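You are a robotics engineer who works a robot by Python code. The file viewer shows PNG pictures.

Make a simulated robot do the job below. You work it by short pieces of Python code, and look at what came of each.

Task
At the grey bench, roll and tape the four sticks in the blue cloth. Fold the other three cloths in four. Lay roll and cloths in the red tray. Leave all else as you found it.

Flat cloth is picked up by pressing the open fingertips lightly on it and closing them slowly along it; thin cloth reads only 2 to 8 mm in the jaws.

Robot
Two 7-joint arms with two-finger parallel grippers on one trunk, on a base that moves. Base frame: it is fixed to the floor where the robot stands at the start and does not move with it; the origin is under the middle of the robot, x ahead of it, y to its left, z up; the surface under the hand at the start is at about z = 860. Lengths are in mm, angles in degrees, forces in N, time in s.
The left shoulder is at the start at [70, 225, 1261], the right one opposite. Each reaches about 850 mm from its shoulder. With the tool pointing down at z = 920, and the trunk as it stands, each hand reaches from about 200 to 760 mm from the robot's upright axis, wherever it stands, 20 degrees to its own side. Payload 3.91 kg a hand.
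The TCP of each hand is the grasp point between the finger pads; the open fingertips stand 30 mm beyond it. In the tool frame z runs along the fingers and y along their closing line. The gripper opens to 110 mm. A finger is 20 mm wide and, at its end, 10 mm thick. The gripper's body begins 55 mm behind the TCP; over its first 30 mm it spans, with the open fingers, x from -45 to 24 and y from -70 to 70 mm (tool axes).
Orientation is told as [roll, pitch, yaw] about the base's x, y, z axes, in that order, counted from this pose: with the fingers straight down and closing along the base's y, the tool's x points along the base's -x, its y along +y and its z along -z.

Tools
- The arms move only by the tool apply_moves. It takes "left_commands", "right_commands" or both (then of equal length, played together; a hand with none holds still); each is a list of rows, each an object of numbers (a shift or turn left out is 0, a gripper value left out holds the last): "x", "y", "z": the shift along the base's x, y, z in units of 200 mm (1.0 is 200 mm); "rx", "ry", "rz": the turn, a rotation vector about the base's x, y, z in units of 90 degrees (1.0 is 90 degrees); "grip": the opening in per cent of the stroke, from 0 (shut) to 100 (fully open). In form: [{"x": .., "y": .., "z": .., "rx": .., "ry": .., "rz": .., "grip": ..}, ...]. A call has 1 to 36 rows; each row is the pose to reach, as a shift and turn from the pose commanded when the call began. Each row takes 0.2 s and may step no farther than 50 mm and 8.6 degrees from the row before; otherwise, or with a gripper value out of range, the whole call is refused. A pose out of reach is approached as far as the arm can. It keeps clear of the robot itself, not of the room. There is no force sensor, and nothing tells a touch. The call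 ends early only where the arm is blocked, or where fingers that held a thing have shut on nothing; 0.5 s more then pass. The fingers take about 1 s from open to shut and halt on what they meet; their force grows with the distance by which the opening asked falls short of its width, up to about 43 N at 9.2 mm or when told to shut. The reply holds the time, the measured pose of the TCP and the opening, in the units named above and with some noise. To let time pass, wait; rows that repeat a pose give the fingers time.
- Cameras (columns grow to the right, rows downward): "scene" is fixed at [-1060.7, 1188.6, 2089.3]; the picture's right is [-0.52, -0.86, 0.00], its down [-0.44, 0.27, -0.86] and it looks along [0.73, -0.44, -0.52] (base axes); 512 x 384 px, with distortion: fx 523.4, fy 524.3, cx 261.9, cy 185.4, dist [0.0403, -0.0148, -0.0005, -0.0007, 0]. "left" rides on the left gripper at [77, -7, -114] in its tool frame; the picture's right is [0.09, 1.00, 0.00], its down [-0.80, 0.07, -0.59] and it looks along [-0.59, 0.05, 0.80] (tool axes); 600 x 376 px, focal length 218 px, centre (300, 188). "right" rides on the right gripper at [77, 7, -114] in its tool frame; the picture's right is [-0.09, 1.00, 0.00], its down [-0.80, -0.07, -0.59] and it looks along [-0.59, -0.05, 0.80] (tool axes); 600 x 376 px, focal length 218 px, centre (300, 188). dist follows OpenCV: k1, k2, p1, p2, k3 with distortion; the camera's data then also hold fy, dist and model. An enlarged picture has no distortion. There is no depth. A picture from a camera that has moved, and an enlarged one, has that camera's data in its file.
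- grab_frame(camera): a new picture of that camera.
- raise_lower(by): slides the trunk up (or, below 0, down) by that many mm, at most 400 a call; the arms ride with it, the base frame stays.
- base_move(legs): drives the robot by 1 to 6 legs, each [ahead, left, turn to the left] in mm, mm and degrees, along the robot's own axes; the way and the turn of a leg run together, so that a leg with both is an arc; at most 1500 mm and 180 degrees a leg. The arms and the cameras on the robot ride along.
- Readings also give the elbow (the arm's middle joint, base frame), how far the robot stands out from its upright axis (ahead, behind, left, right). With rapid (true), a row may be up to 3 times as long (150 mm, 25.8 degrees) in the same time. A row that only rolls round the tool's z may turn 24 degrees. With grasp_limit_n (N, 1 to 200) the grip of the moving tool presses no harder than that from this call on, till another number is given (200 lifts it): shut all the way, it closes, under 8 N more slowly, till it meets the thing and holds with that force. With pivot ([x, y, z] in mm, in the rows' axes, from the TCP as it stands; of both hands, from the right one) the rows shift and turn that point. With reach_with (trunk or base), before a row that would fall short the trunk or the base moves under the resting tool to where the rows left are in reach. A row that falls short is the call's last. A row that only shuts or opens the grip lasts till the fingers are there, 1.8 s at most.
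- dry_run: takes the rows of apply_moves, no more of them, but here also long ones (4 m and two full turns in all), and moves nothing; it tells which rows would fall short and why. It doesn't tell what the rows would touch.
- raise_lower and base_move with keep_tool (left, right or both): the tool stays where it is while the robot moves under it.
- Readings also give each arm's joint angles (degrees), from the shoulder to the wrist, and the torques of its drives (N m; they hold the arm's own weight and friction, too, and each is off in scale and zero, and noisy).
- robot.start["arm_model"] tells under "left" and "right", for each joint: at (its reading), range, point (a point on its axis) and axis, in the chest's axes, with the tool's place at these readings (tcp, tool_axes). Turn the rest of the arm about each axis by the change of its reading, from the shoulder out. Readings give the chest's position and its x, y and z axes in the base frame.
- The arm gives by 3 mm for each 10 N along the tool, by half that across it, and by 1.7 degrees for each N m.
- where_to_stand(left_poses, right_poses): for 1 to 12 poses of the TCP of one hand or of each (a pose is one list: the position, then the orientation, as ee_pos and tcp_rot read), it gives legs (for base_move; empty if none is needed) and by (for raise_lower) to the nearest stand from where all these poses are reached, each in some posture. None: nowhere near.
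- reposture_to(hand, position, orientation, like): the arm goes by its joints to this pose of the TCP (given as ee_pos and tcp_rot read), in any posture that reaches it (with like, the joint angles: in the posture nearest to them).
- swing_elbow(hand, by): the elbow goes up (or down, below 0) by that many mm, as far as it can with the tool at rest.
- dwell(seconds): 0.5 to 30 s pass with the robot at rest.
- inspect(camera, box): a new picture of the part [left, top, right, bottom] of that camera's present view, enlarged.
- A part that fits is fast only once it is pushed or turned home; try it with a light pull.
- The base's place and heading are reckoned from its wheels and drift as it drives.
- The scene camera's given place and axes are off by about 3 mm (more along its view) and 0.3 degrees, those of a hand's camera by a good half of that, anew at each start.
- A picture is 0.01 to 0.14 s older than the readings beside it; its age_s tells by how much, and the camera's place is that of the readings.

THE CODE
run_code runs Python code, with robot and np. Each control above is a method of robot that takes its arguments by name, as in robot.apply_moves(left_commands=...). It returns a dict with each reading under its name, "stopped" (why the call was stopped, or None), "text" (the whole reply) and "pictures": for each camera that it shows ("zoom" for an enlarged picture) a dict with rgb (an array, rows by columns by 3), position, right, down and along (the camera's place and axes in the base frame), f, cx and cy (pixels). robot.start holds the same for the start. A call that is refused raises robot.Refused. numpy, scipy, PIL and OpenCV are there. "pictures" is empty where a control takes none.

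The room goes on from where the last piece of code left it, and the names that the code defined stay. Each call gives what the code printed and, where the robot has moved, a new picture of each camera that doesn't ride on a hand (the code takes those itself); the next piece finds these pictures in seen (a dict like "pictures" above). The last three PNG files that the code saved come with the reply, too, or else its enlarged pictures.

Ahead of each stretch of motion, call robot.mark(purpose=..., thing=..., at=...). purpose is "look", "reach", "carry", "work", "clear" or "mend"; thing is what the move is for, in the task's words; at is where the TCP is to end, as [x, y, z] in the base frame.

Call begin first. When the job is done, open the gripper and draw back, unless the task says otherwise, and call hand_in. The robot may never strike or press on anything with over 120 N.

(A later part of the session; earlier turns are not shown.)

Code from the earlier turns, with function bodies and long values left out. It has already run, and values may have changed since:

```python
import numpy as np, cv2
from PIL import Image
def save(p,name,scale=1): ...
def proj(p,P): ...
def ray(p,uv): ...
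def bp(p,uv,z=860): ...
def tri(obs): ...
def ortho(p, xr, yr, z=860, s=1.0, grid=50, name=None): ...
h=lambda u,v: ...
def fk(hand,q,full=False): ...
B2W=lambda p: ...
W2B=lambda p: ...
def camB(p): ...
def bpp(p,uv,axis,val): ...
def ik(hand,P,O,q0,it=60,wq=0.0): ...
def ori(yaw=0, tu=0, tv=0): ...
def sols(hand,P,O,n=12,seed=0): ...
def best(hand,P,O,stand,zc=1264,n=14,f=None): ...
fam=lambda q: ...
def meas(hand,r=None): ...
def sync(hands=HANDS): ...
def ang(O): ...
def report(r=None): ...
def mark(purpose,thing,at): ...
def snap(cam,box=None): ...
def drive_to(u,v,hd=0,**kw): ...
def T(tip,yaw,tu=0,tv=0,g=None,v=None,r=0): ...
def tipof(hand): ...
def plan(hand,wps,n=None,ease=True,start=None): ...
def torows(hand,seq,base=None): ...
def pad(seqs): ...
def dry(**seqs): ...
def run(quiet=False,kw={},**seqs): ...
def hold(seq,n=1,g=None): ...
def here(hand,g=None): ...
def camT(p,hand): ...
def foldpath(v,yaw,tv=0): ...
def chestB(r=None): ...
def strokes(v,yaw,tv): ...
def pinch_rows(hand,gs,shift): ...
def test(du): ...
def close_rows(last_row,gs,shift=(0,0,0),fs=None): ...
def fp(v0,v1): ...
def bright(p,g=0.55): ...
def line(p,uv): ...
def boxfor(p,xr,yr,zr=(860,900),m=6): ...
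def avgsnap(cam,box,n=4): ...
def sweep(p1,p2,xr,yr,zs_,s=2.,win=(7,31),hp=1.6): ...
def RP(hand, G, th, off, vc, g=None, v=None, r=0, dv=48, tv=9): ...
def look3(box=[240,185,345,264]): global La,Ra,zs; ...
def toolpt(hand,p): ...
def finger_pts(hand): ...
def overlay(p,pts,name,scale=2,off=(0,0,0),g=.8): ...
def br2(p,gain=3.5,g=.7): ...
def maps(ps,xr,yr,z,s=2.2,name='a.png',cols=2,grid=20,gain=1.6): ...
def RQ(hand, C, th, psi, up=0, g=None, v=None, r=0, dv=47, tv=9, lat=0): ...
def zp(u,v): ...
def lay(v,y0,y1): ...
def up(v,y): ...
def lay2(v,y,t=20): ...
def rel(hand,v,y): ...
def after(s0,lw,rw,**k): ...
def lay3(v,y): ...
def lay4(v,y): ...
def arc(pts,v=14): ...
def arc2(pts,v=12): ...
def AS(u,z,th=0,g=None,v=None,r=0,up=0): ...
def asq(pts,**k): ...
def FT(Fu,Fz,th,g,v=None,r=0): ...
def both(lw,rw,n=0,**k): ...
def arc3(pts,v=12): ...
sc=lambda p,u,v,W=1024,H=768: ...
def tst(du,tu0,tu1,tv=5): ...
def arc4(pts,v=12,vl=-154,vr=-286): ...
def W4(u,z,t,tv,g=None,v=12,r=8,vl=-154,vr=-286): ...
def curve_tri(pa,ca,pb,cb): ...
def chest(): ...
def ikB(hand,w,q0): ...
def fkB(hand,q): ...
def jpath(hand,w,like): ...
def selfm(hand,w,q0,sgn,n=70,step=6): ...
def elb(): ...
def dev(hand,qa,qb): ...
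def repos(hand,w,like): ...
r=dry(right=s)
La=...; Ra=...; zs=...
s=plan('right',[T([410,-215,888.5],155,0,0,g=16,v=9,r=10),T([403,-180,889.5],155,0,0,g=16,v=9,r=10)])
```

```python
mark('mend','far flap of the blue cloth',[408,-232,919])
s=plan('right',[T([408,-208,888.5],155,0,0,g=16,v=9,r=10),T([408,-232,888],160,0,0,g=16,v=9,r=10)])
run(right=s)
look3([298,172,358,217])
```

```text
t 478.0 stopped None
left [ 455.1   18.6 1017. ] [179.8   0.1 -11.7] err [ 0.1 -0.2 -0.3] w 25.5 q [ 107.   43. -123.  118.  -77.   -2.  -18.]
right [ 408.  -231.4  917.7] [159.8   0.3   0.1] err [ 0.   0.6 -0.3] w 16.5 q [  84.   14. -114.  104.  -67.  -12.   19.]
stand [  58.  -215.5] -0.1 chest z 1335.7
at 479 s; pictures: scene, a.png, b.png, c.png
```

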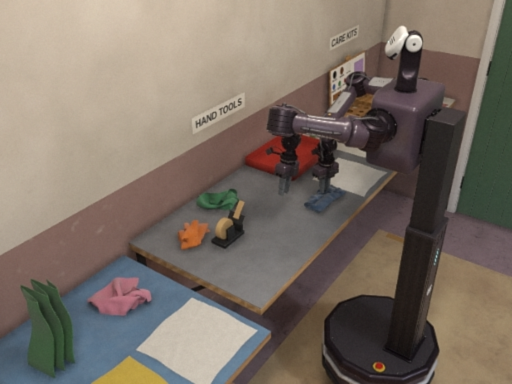

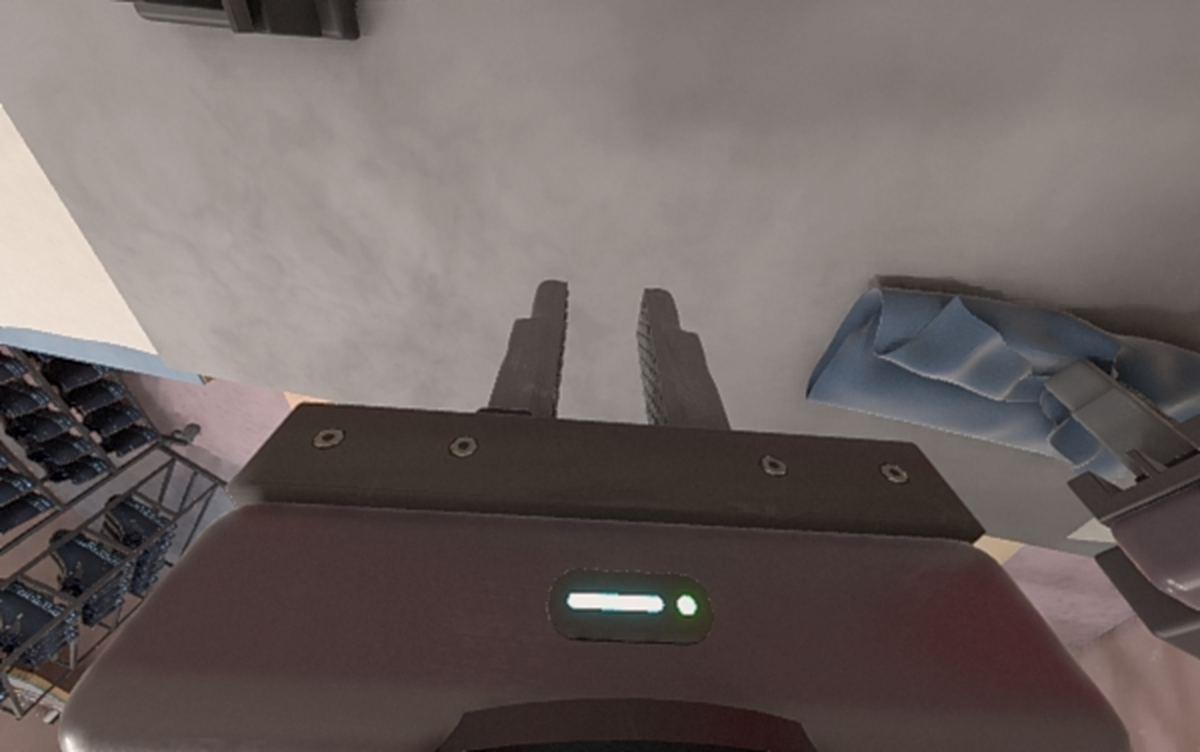

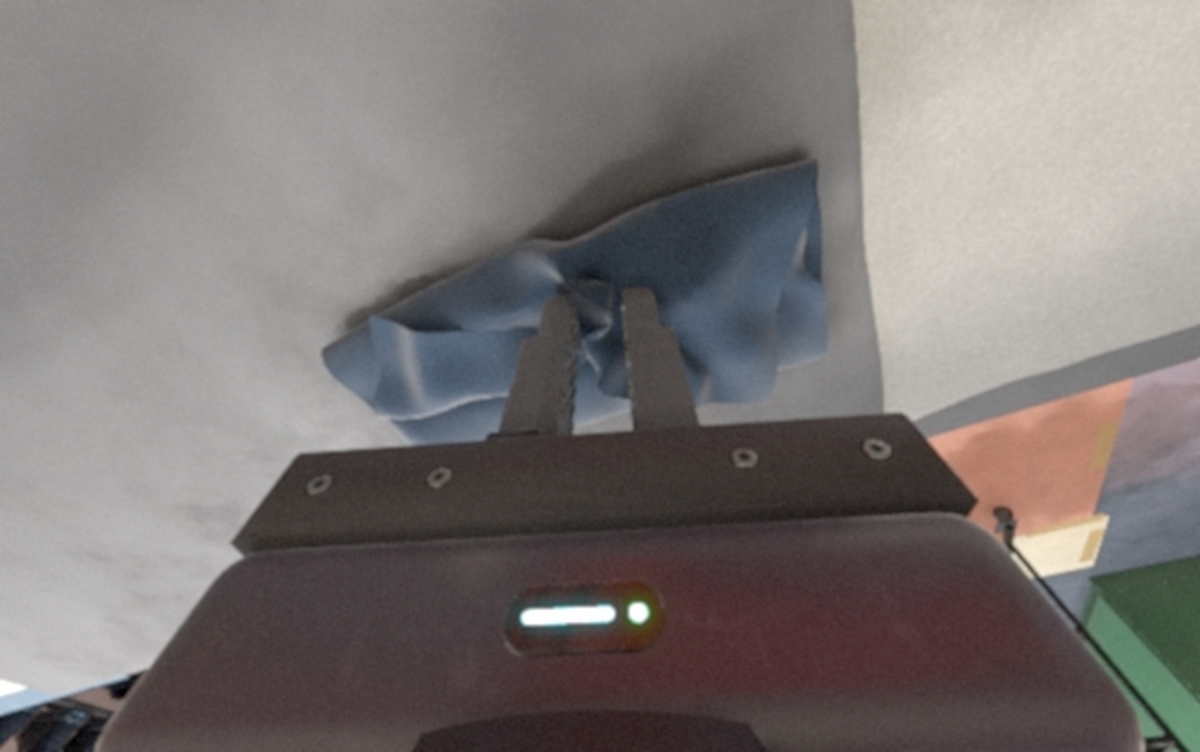

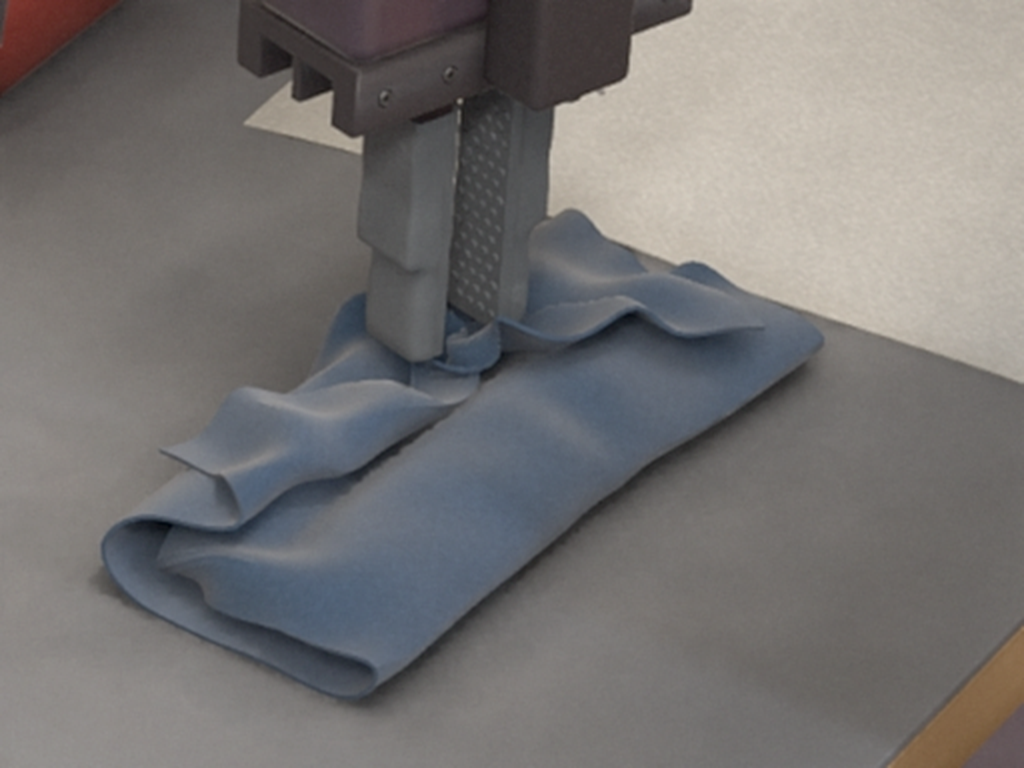

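```python
mark('mend','far flap of the blue cloth',[452,-152,960])
s=both([T([452,-60,965],-182,12,3,g=30,v=30,r=20),T([440,-150,935],-183,25,5,g=34,v=24)],[T([408,-233,908],162,0,0,g=16,v=12,r=10),T([385,-275,930],177,0,-14,g=24,v=14)])
r=dry(**s)
if 'every row' in r['text']:
    run(**s)
    look3([298,172,358,217])
```

```text
8 rows: every row is in reach
t 481.4 stopped None
left [ 453.1 -147.2  961.6] [176.9  25.1   5.1] err [ 0.5  0.1 -0.5] w 33.4 q [  92.   19. -118.   88.  -67.   28.  -24.]
right [ 384.9 -282.6  959.3] [177.   -0.2 -13.9] err [-0.1 -0.4  0.2] w 24.4 q [  88.   39. -114.  124.  -55.  -13.   -8.]
stand [  58.  -215.5] -0.1 chest z 1334.5
at 481 s; pictures: scene, a.png, b.png, c.png
```

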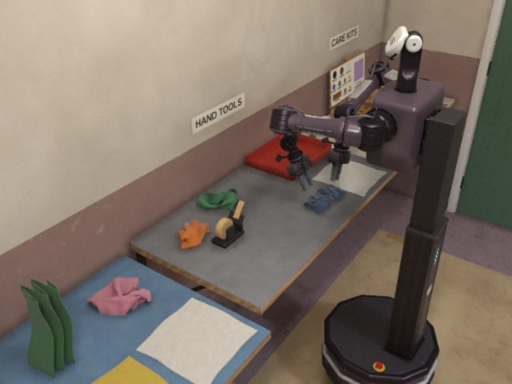

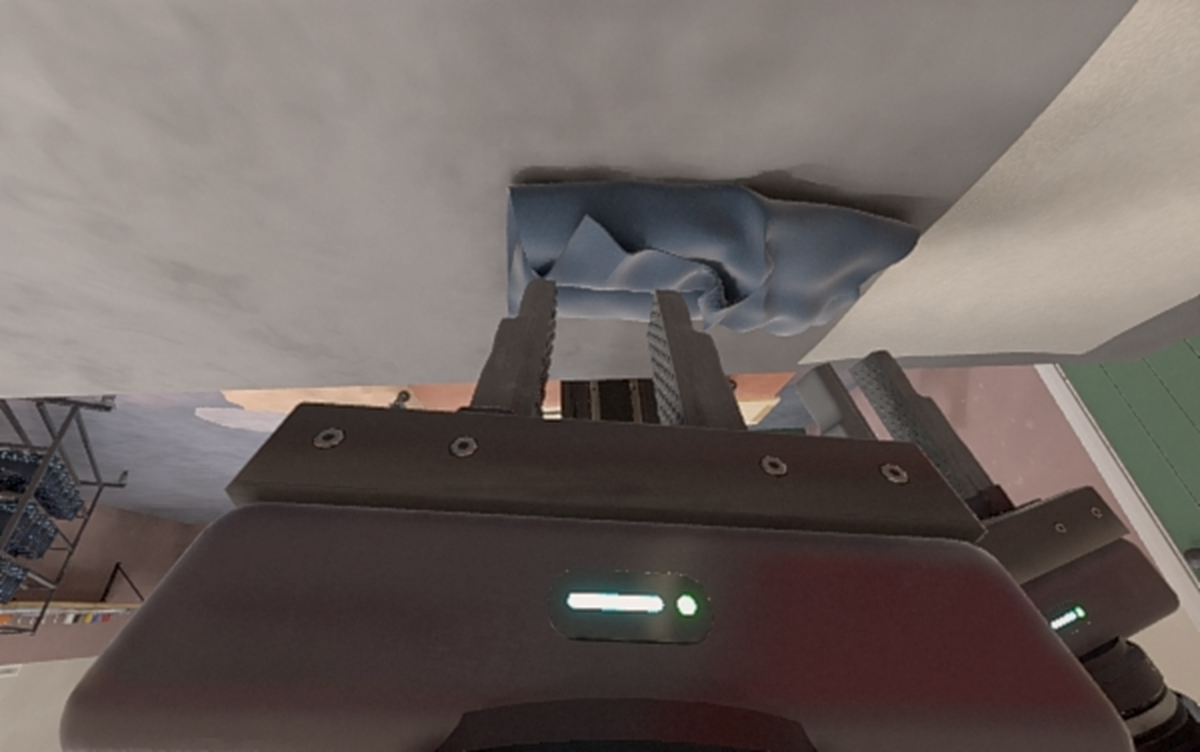

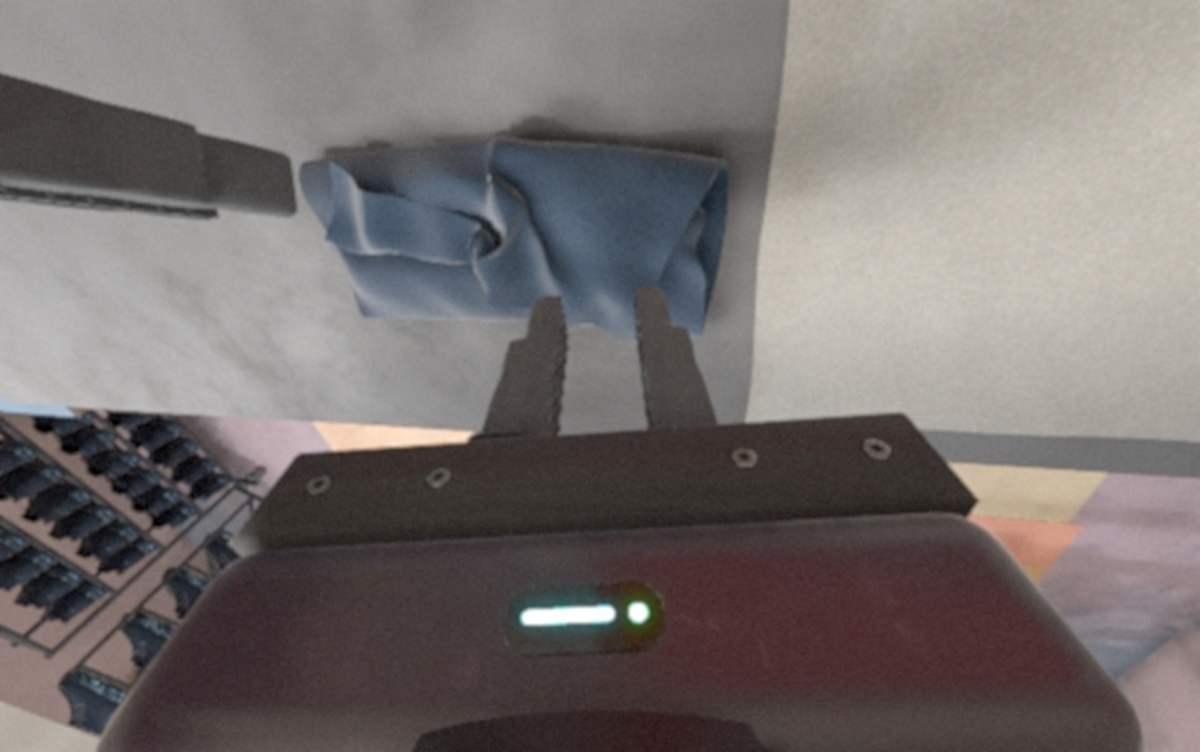

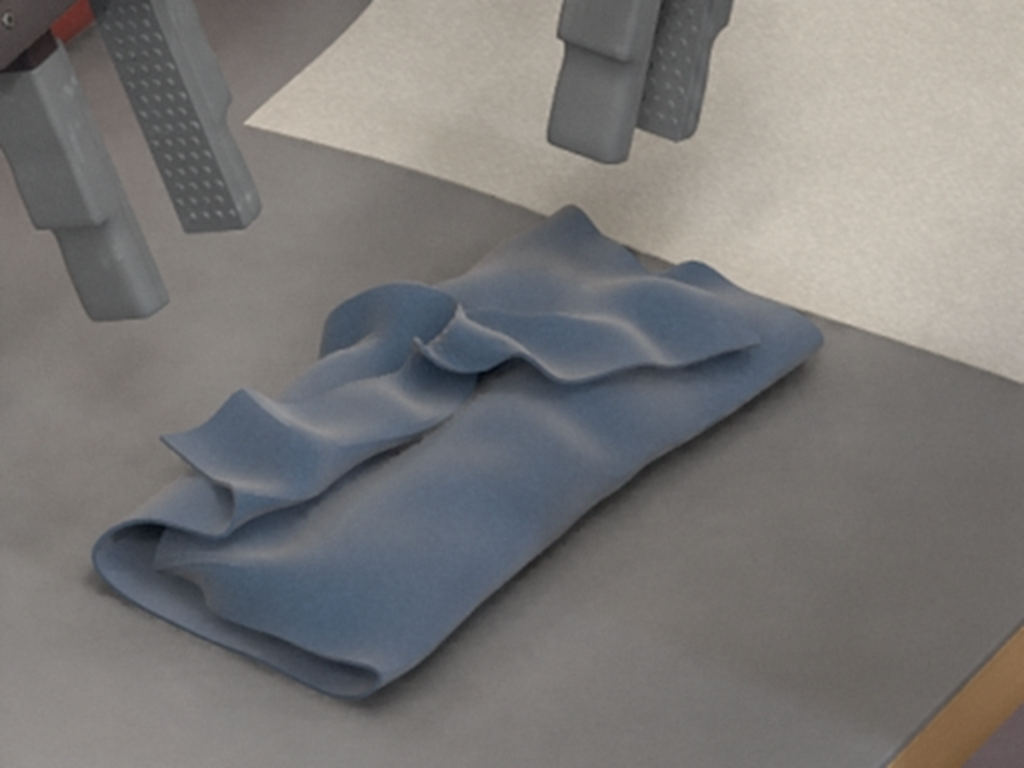

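```python
for nm,a,b,c in [('corner',(587,213),(332,160),(161,438)),('apex',(635,255),(346,185),(243,389)),('Rcorner',(800,333),(635,336),(758,345))]:
    print(nm,tri([(La,h(*a)),(Ra,h(*b)),(zs,sc(zs,*c))]))
p=avgsnap('left',[240,80,470,180],4); q=avgsnap('right',[140,60,370,175],4)
Image.fromarray(np.vstack([np.array(Image.fromarray(br2(x,2.0,.65)).resize((1300,int(1300*x['rgb'].shape[0]/x['rgb'].shape[1])),Image.LANCZOS)) for x in (p,q)])).save('a.png')
maps([La,Ra],[330,470],[-350,-90],z=892,s=4,name='b.png',cols=1,grid=20,gain=2.0)
```

```text
corner (array([ 440.8, -148.2,  887.4]), [array([0.5, 3.2]), array([ 1.2, -0.9]), array([-4.1,  1.8])])
apex (array([ 430. , -165.9,  900. ]), [array([-2.8,  2.5]), array([6.4, 1.3]), array([-7.5, -3.9])])
Rcorner (array([ 345.3, -282.6,  884.2]), [array([-5.4,  0.6]), array([6.4, 0.9]), array([-8.4, -4.7])])
at 481 s; pictures: a.png, b.png
```

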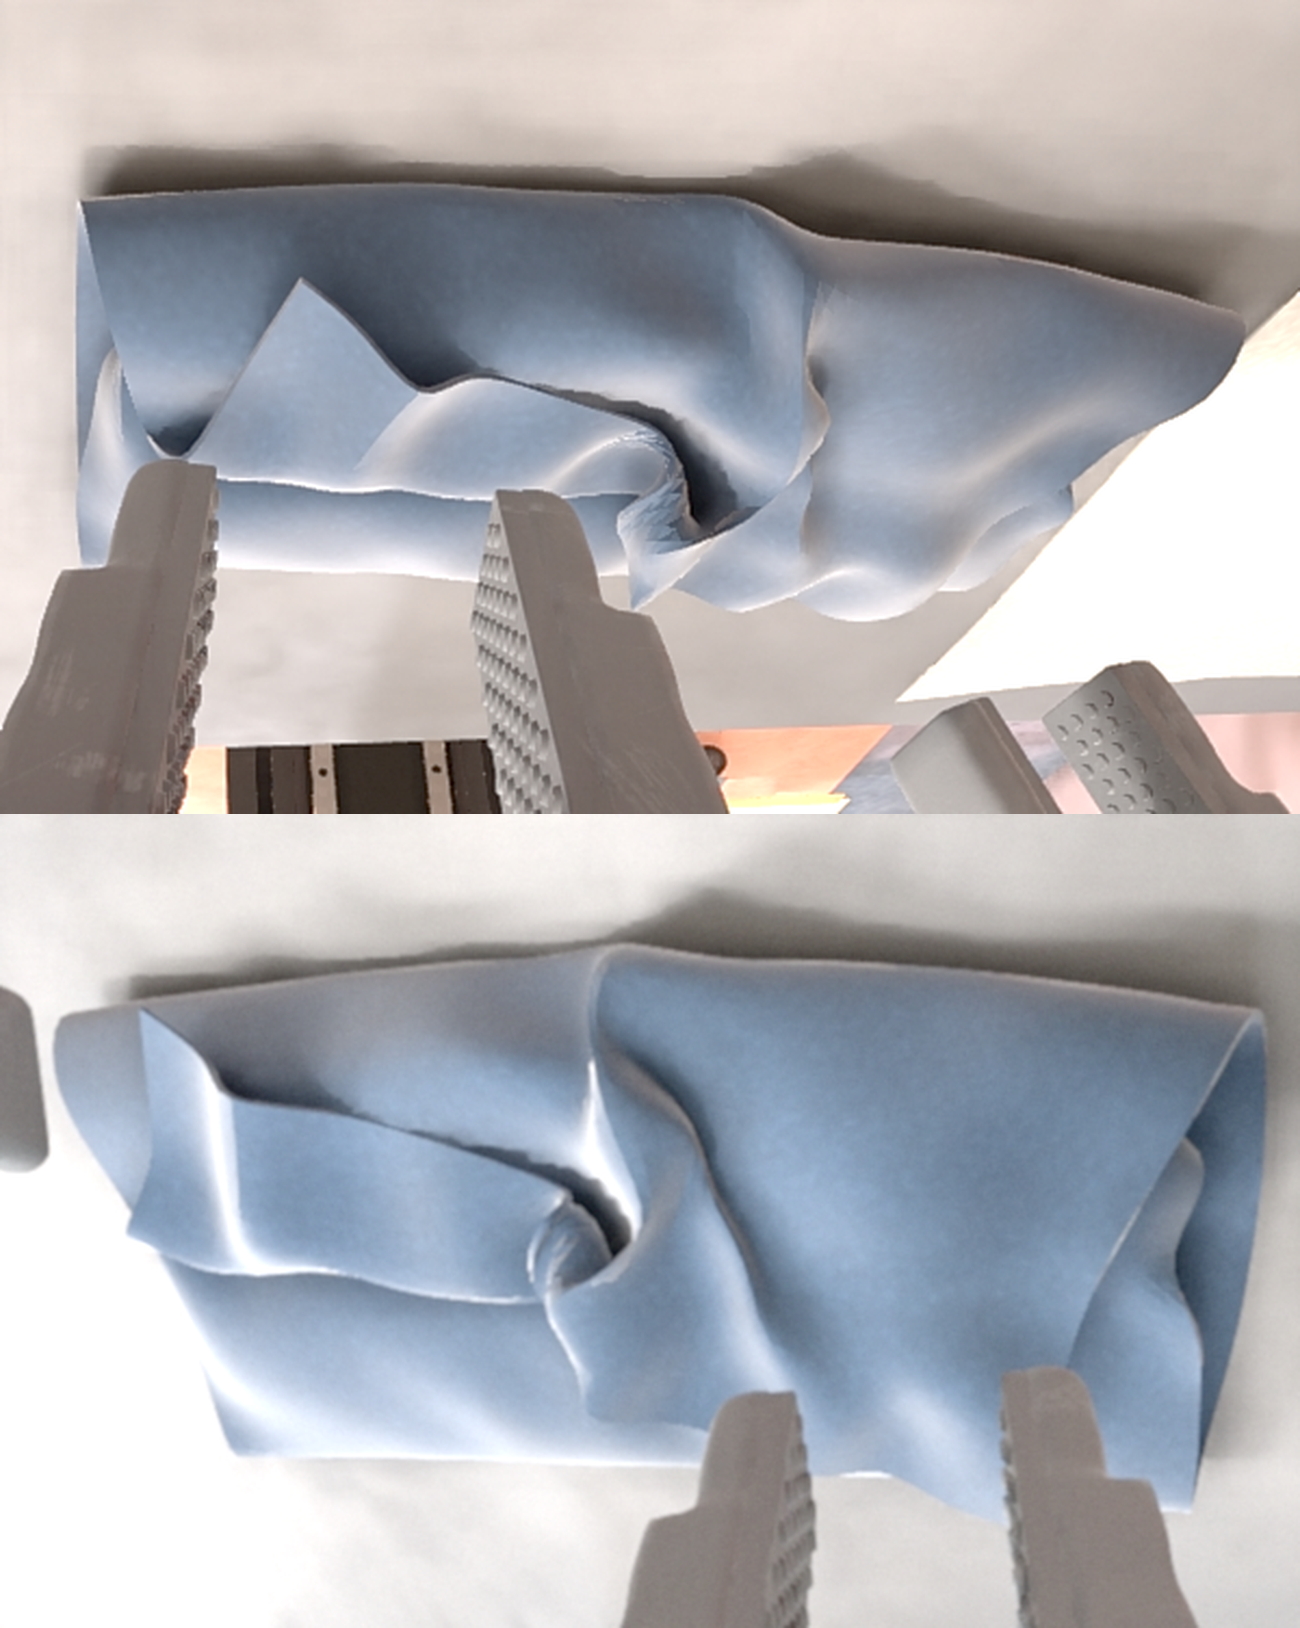

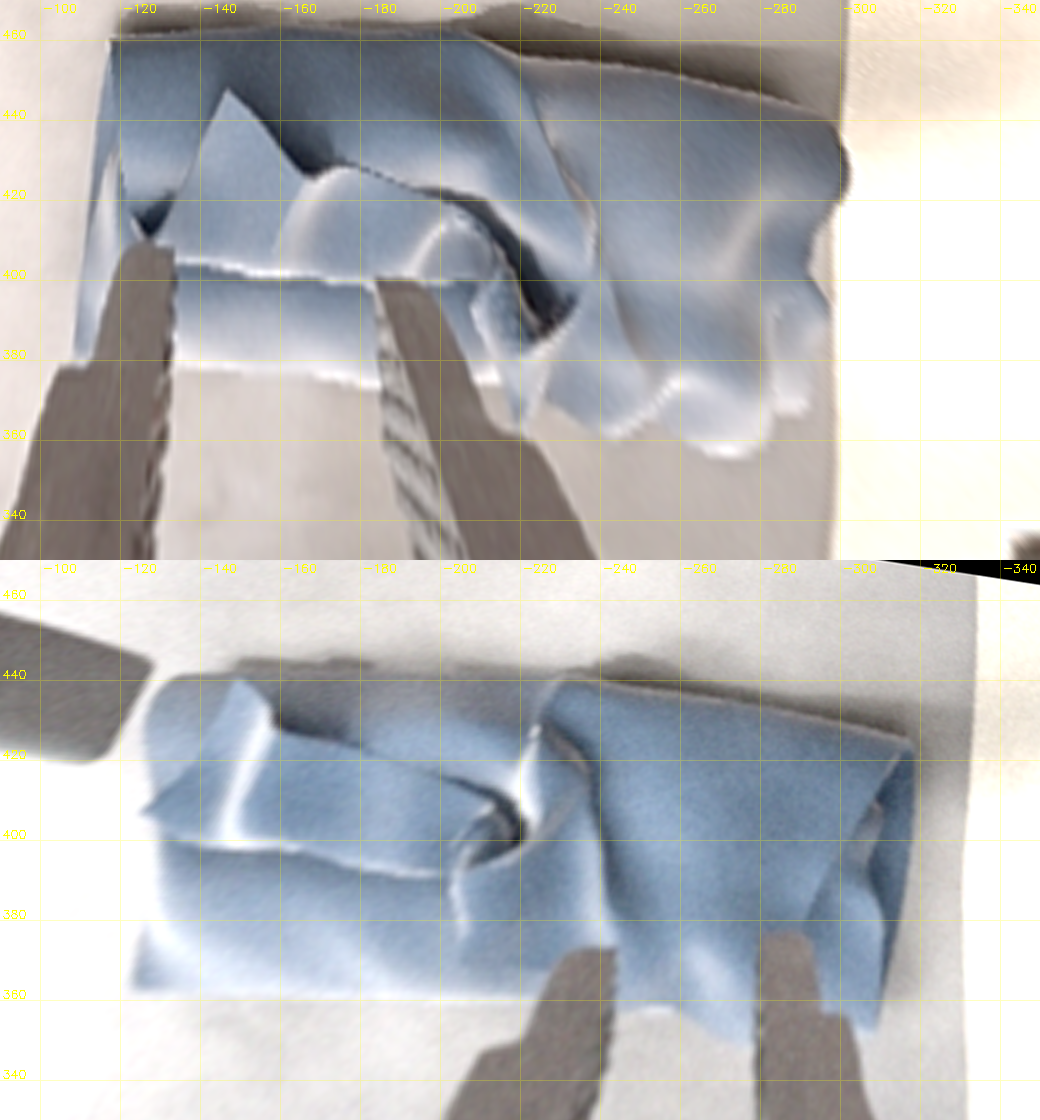

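```python
mark('mend','far flap of the blue cloth',[435,-158,915])
s0=both([T([432,-159,912],-195,45,0,g=38,v=14,r=6),T([415,-158,894],-195,45,0,g=38,v=8)],[T([371,-262,900],177,0,-3,g=22,v=14,r=5),T([369,-262,886],177,0,-3,g=22,v=8)])
s=after(s0,[T([415,-158,894],-195,45,0,g=38,v=8)],[T([368,-284,885],177,0,-3,g=22,v=8)])
r=dry(**s)
if 'every row' in r['text']:
    run(**s)
    look3([298,172,358,217])
```

```text
11 rows: every row is in reach
t 484.7 stopped None
left [ 436.5 -158.   915.4] [165.   45.1   0.1] err [ 0.3 -0.   0.2] w 37.5 q [  86.   -3. -136.   61.  -70.   58.  -48.]
right [ 368.1 -285.3  914.4] [177.    0.   -3.1] err [ 0.1  0.3 -0.6] w 21.4 q [  85.   27. -119.  118.  -61.  -18.    0.]
stand [  58.  -215.5] -0.1 chest z 1334.6
at 485 s; pictures: scene, a.png, b.png, c.png
```

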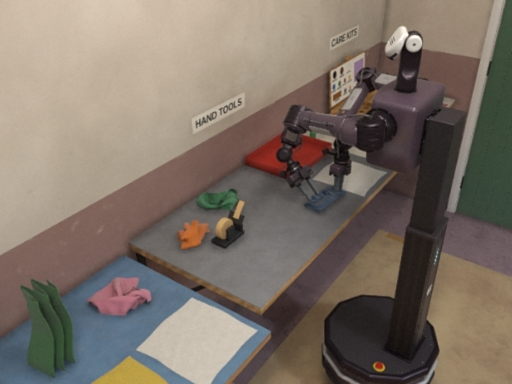

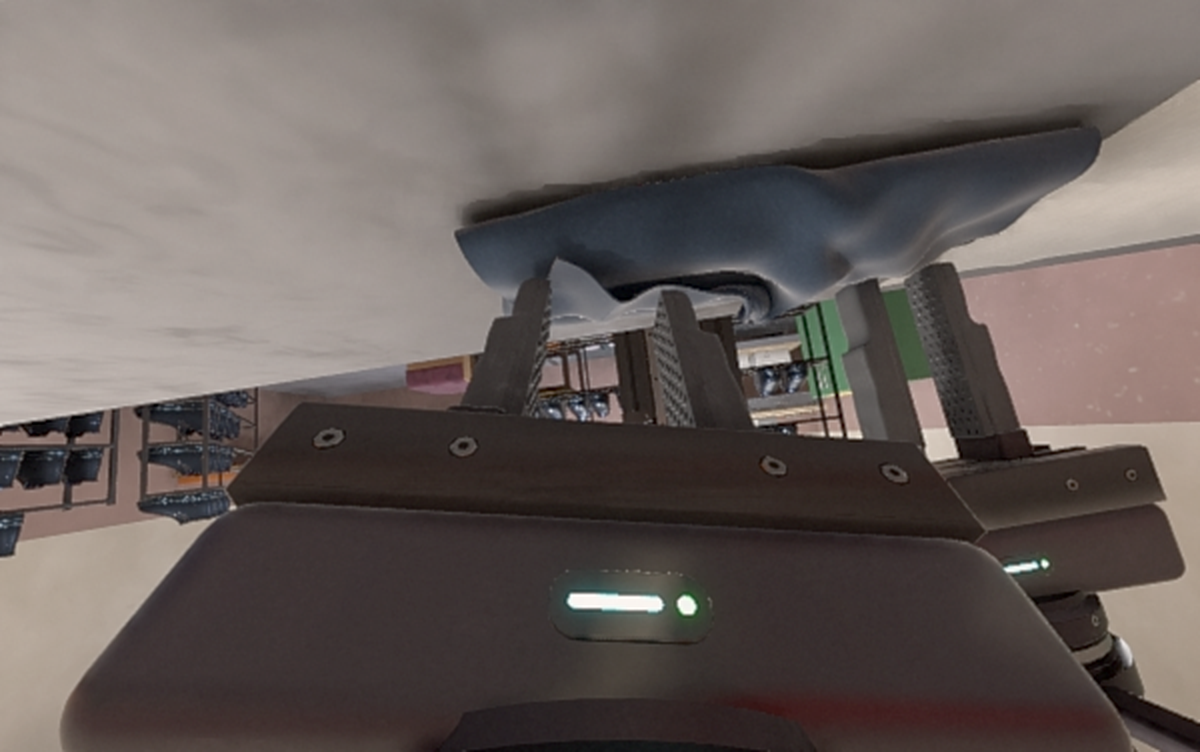

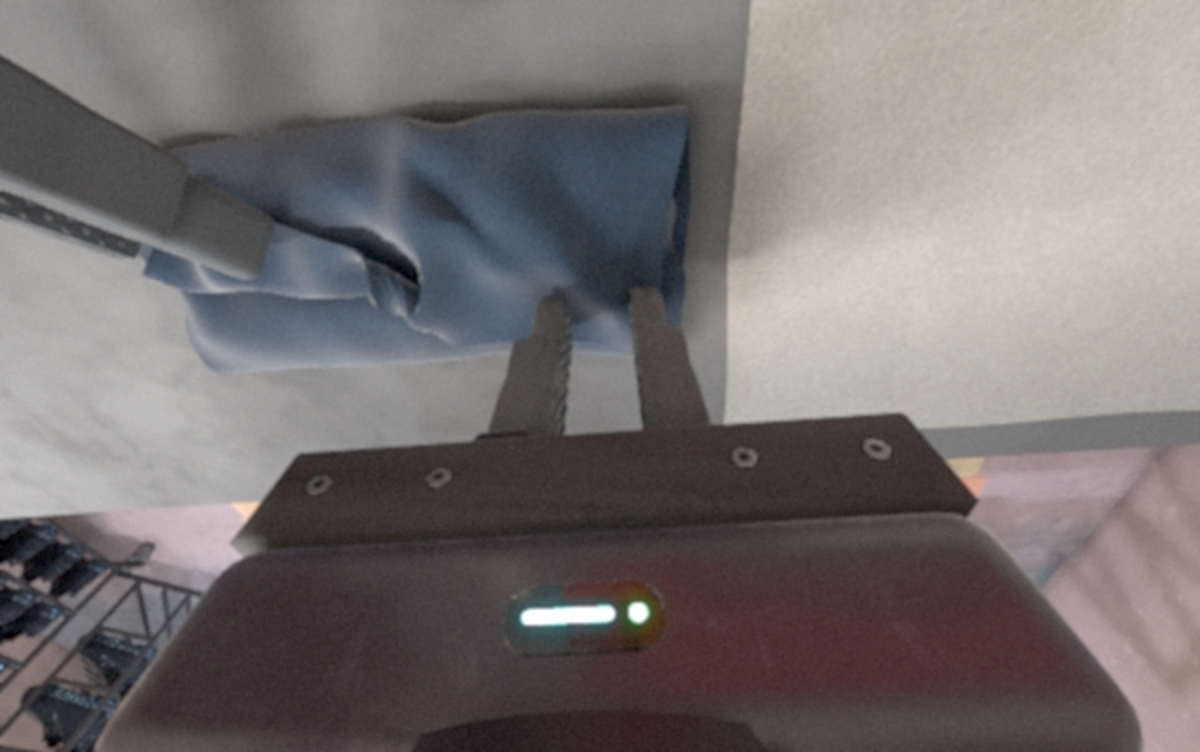

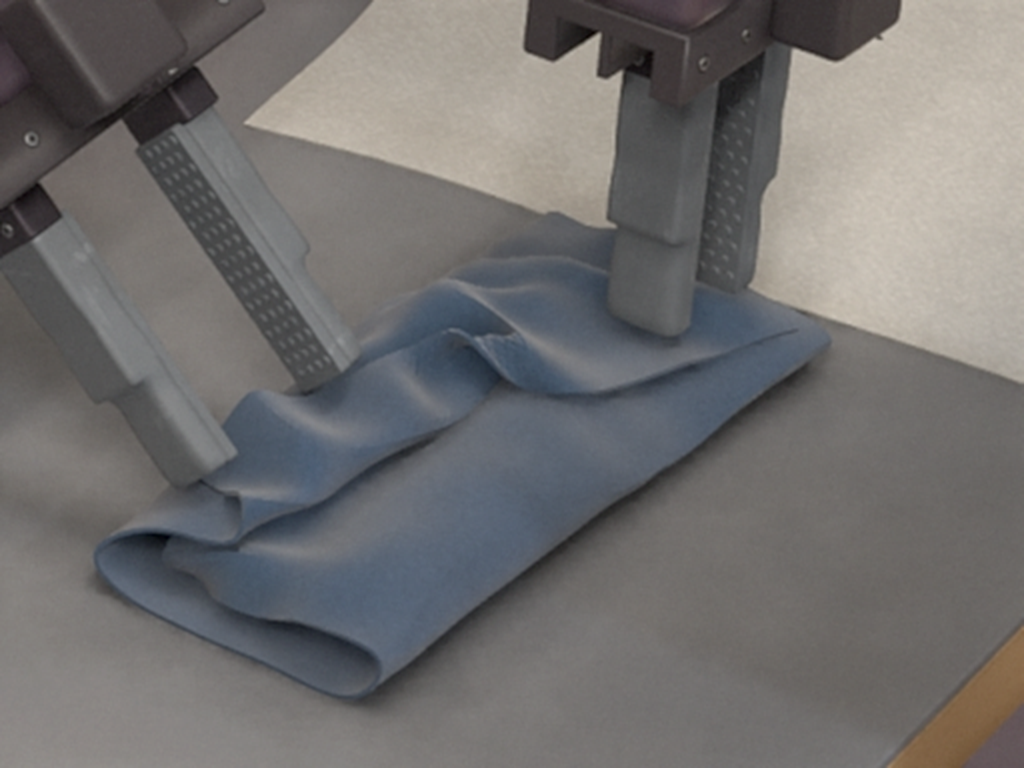

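```python
s=dict(left=close_rows(here('left')[0],[31,25,19,13,0],shift=(-1,0,-1),fs=[.5,1,1,1,1,1]),right=plan('right',[T([368,-284,882.5],177,0,-3,g=22,v=8)]))
run(**s)
look3([298,172,358,217])
```

```text
t 493.2 stopped None
left [ 435.8 -157.3  913.8] [164.9  45.1   0.2] err [ 0.6  0.7 -0.4] w 2.2 q [  86.   -3. -136.   61.  -70.   58.  -48.]
right [ 368.5 -285.4  912.3] [177.    0.   -3.1] err [ 0.5  0.1 -0.2] w 21.4 q [  85.   27. -119.  118.  -60.  -18.   -0.]
stand [  58.  -215.5] -0.1 chest z 1334.6
at 493 s; pictures: scene, a.png, b.png, c.png
```

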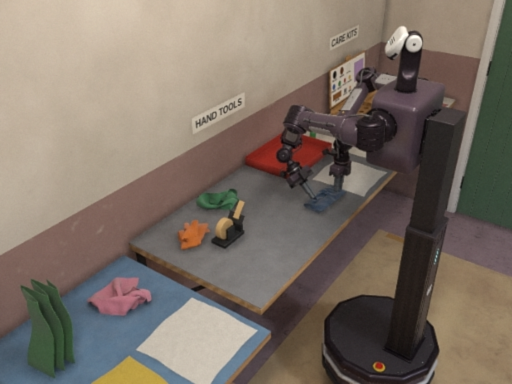

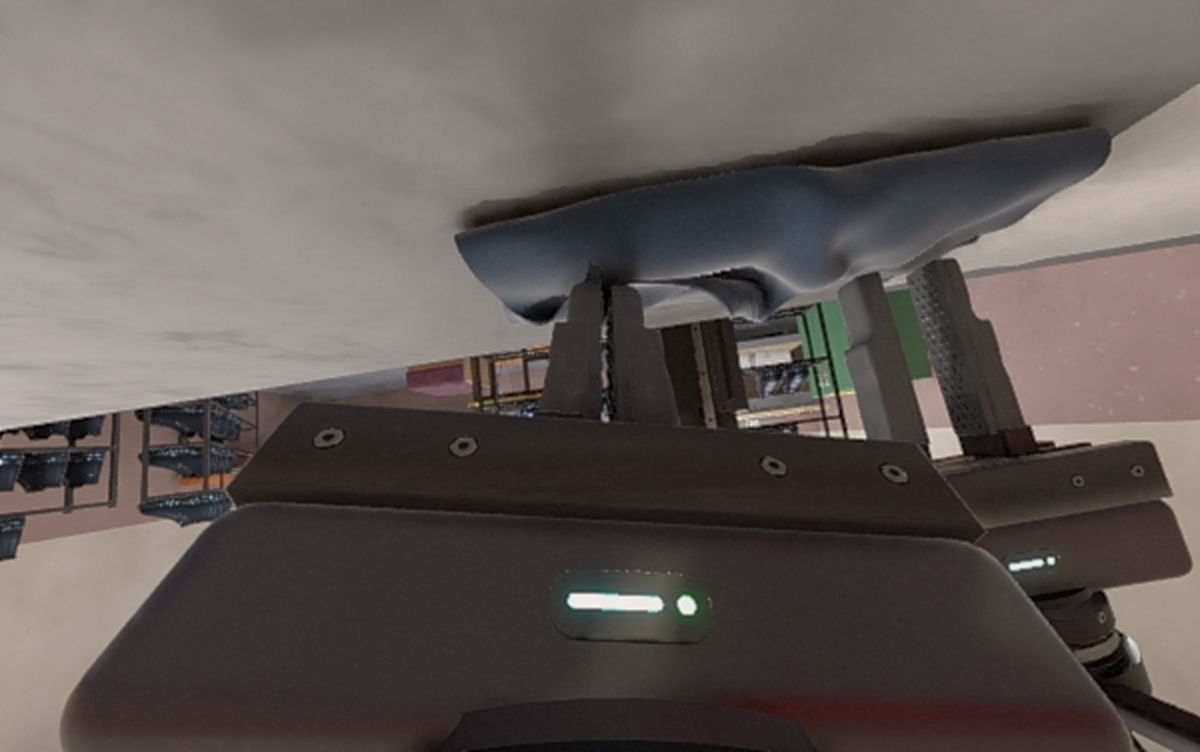

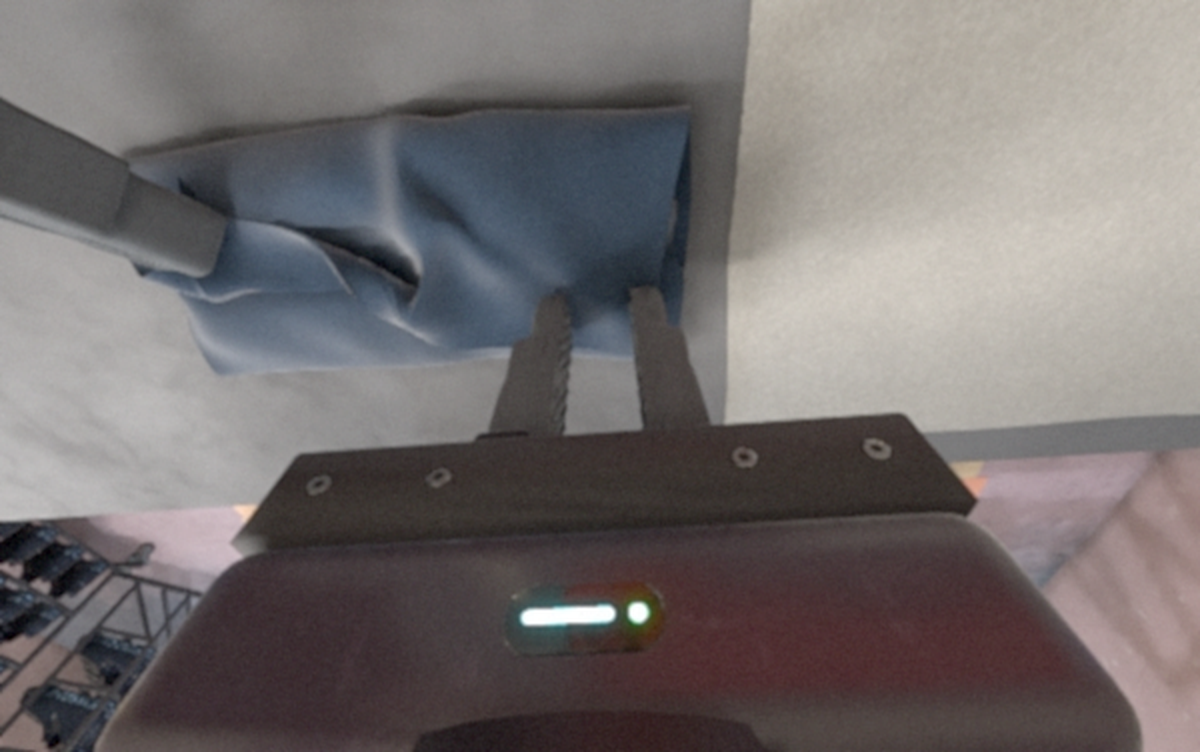

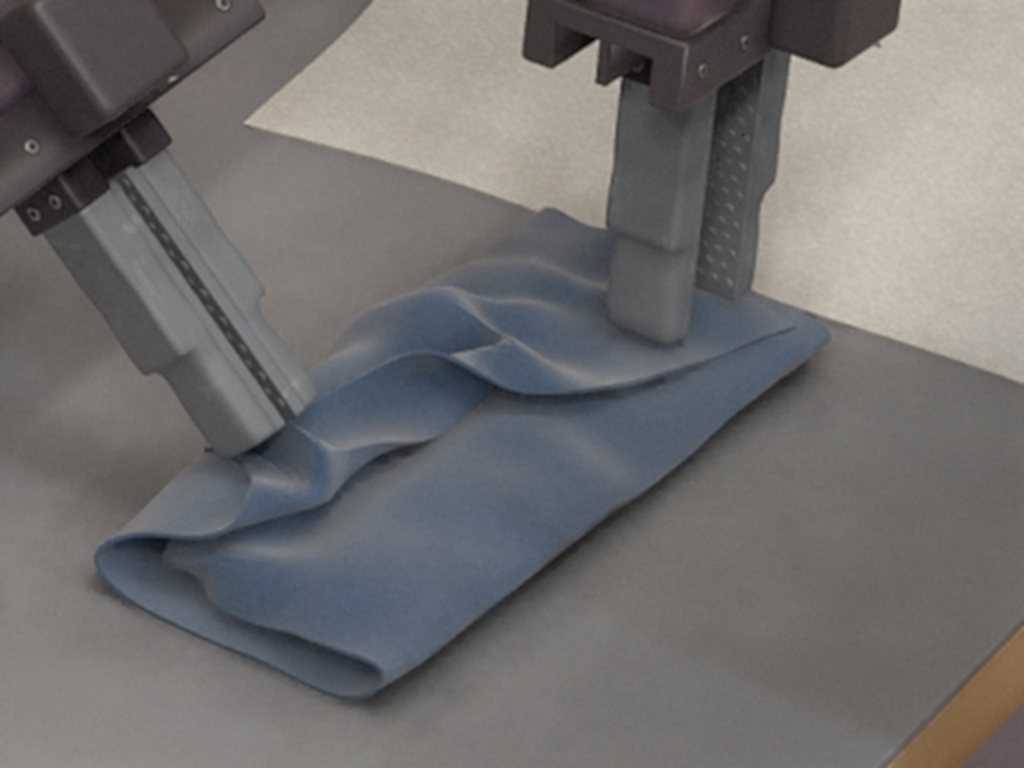

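```python
mark('work','hem of the blue cloth',[368,-132,929])
s=plan('left',[T([409,-151,907],-191,18,3,v=9,r=5),T([398,-143,912],-186,-18,7,v=9,r=5),T([387,-137,908],-183,-46,8,v=9)])
r=dry(left=s)
if 'every row' in r['text']:
    run(left=s)
    look3([298,172,358,217])
```

```text
13 rows: every row is in reach
t 496.4 stopped None
left [ 366.2 -132.5  928.4] [176.9 -45.7   8. ] err [ 0.5  0.3 -0.2] w 2.2 q [  76.   21. -133.  128.  -56.  -85.    4.]
right [ 368.6 -285.2  912.2] [177.    0.   -3.1] err [ 0.6  0.4 -0.3] w 21.4 q [  85.   27. -119.  117.  -60.  -18.   -0.]
stand [  58.  -215.5] -0.1 chest z 1334.9
at 496 s; pictures: scene, a.png, b.png, c.png
```

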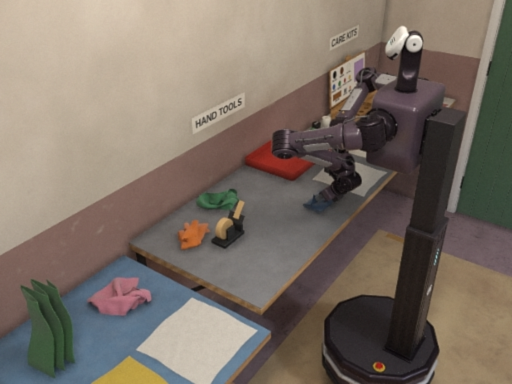

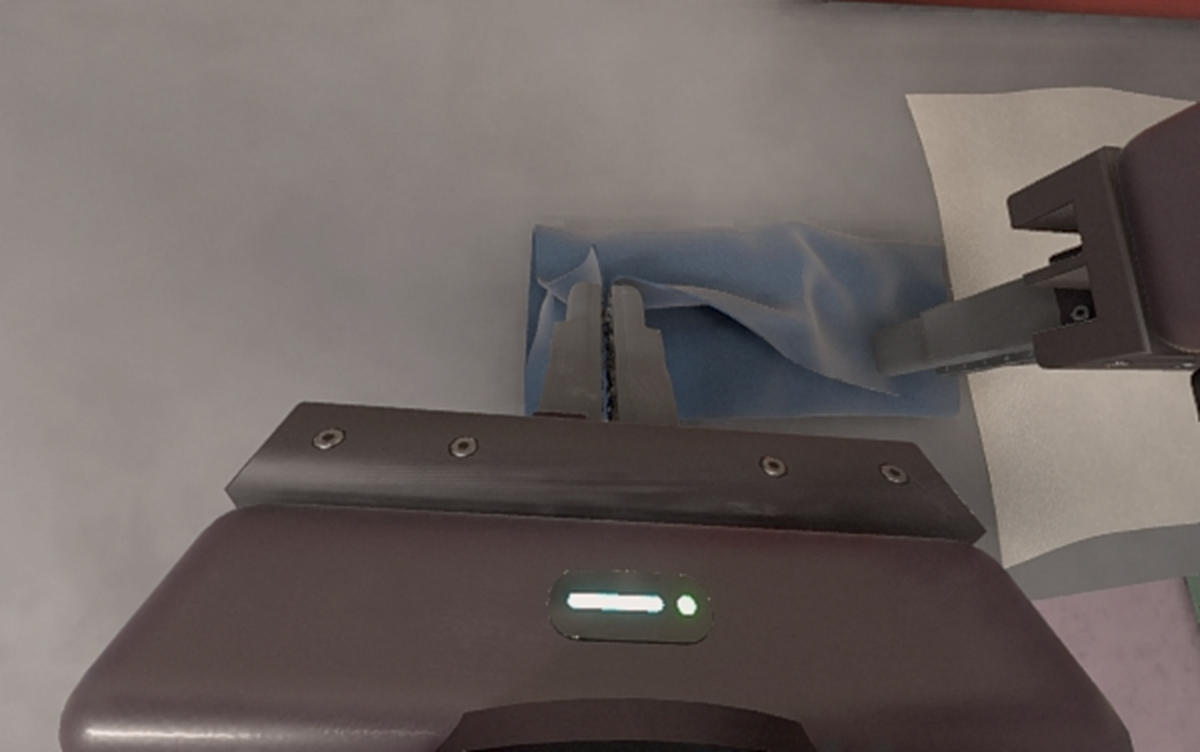

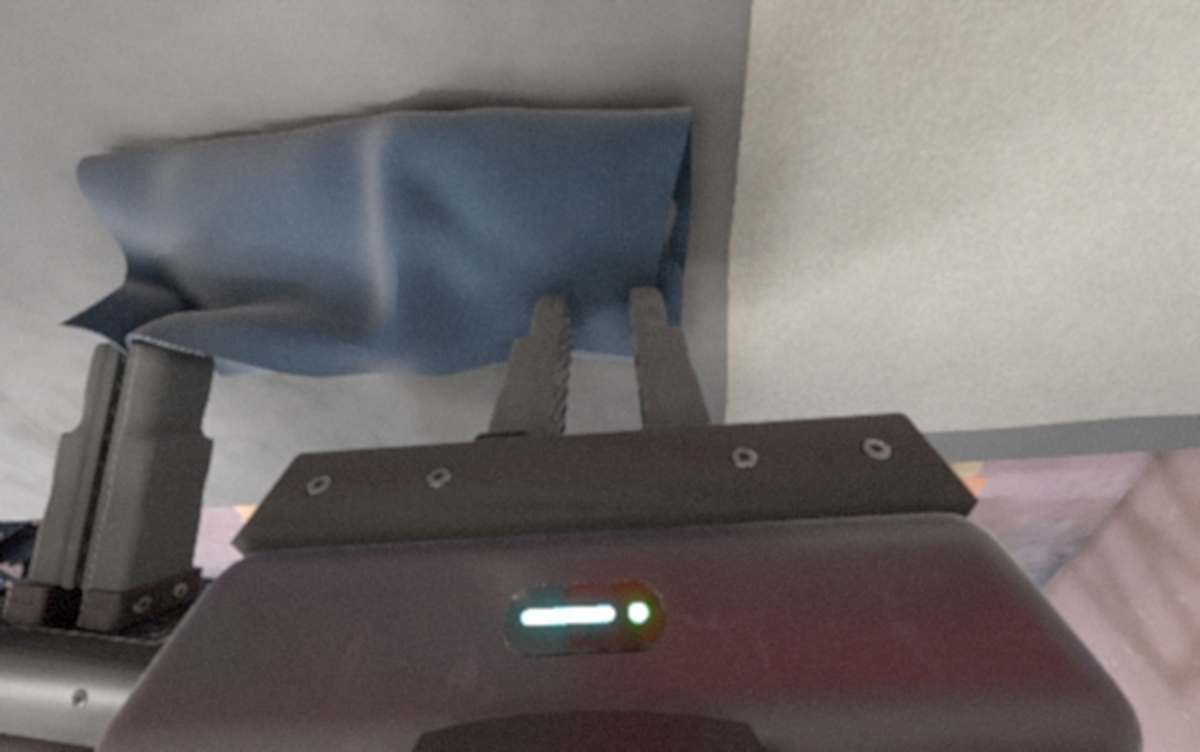

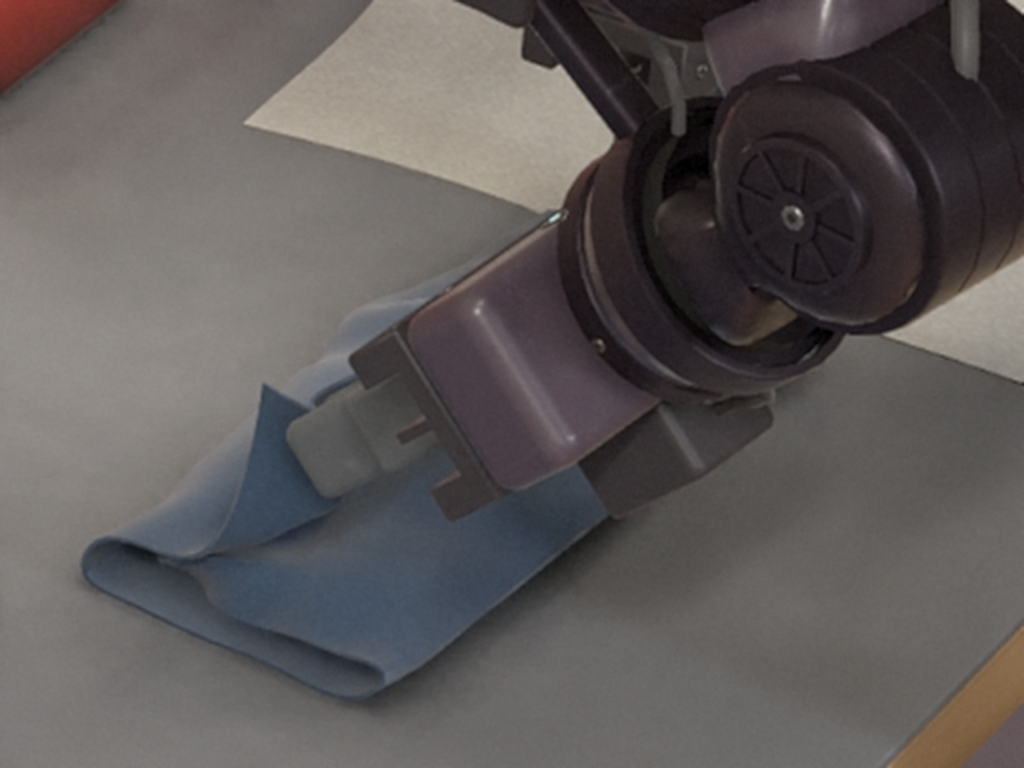

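```python
mark('clear','hem of the blue cloth',[410,-80,985])
s=plan('left',[T([378,-138,903],-183,-48,8,v=7)])
s=s+close_rows(s[-1],[14,30])[:-1]
s=s+plan('left',[T([366,-132,915],-183,-40,8,g=32,v=10,r=6),T([378,-105,940],-183,-25,6,g=32,v=16,r=12),T([410,-85,955],-183,0,4,g=26,v=20)],start=s[-1])
r=dry(left=s)
if 'every row' in r['text']:
    run(left=s)
    look3([298,172,358,217])
```

```text
14 rows: every row is in reach
t 500.8 stopped None
left [409.9 -83.1 984.8] [177.   -0.1   4. ] err [-0.1 -0.2 -0.1] w 27.1 q [  91.   43. -110.  123.  -69.   -9.  -15.]
right [ 368.5 -284.7  912.3] [177.    0.   -3.1] err [ 0.5  0.9 -0.2] w 21.4 q [  85.   27. -119.  118.  -60.  -18.   -0.]
stand [  58.  -215.5] -0.1 chest z 1335.2
at 501 s; pictures: scene, a.png, b.png, c.png
```

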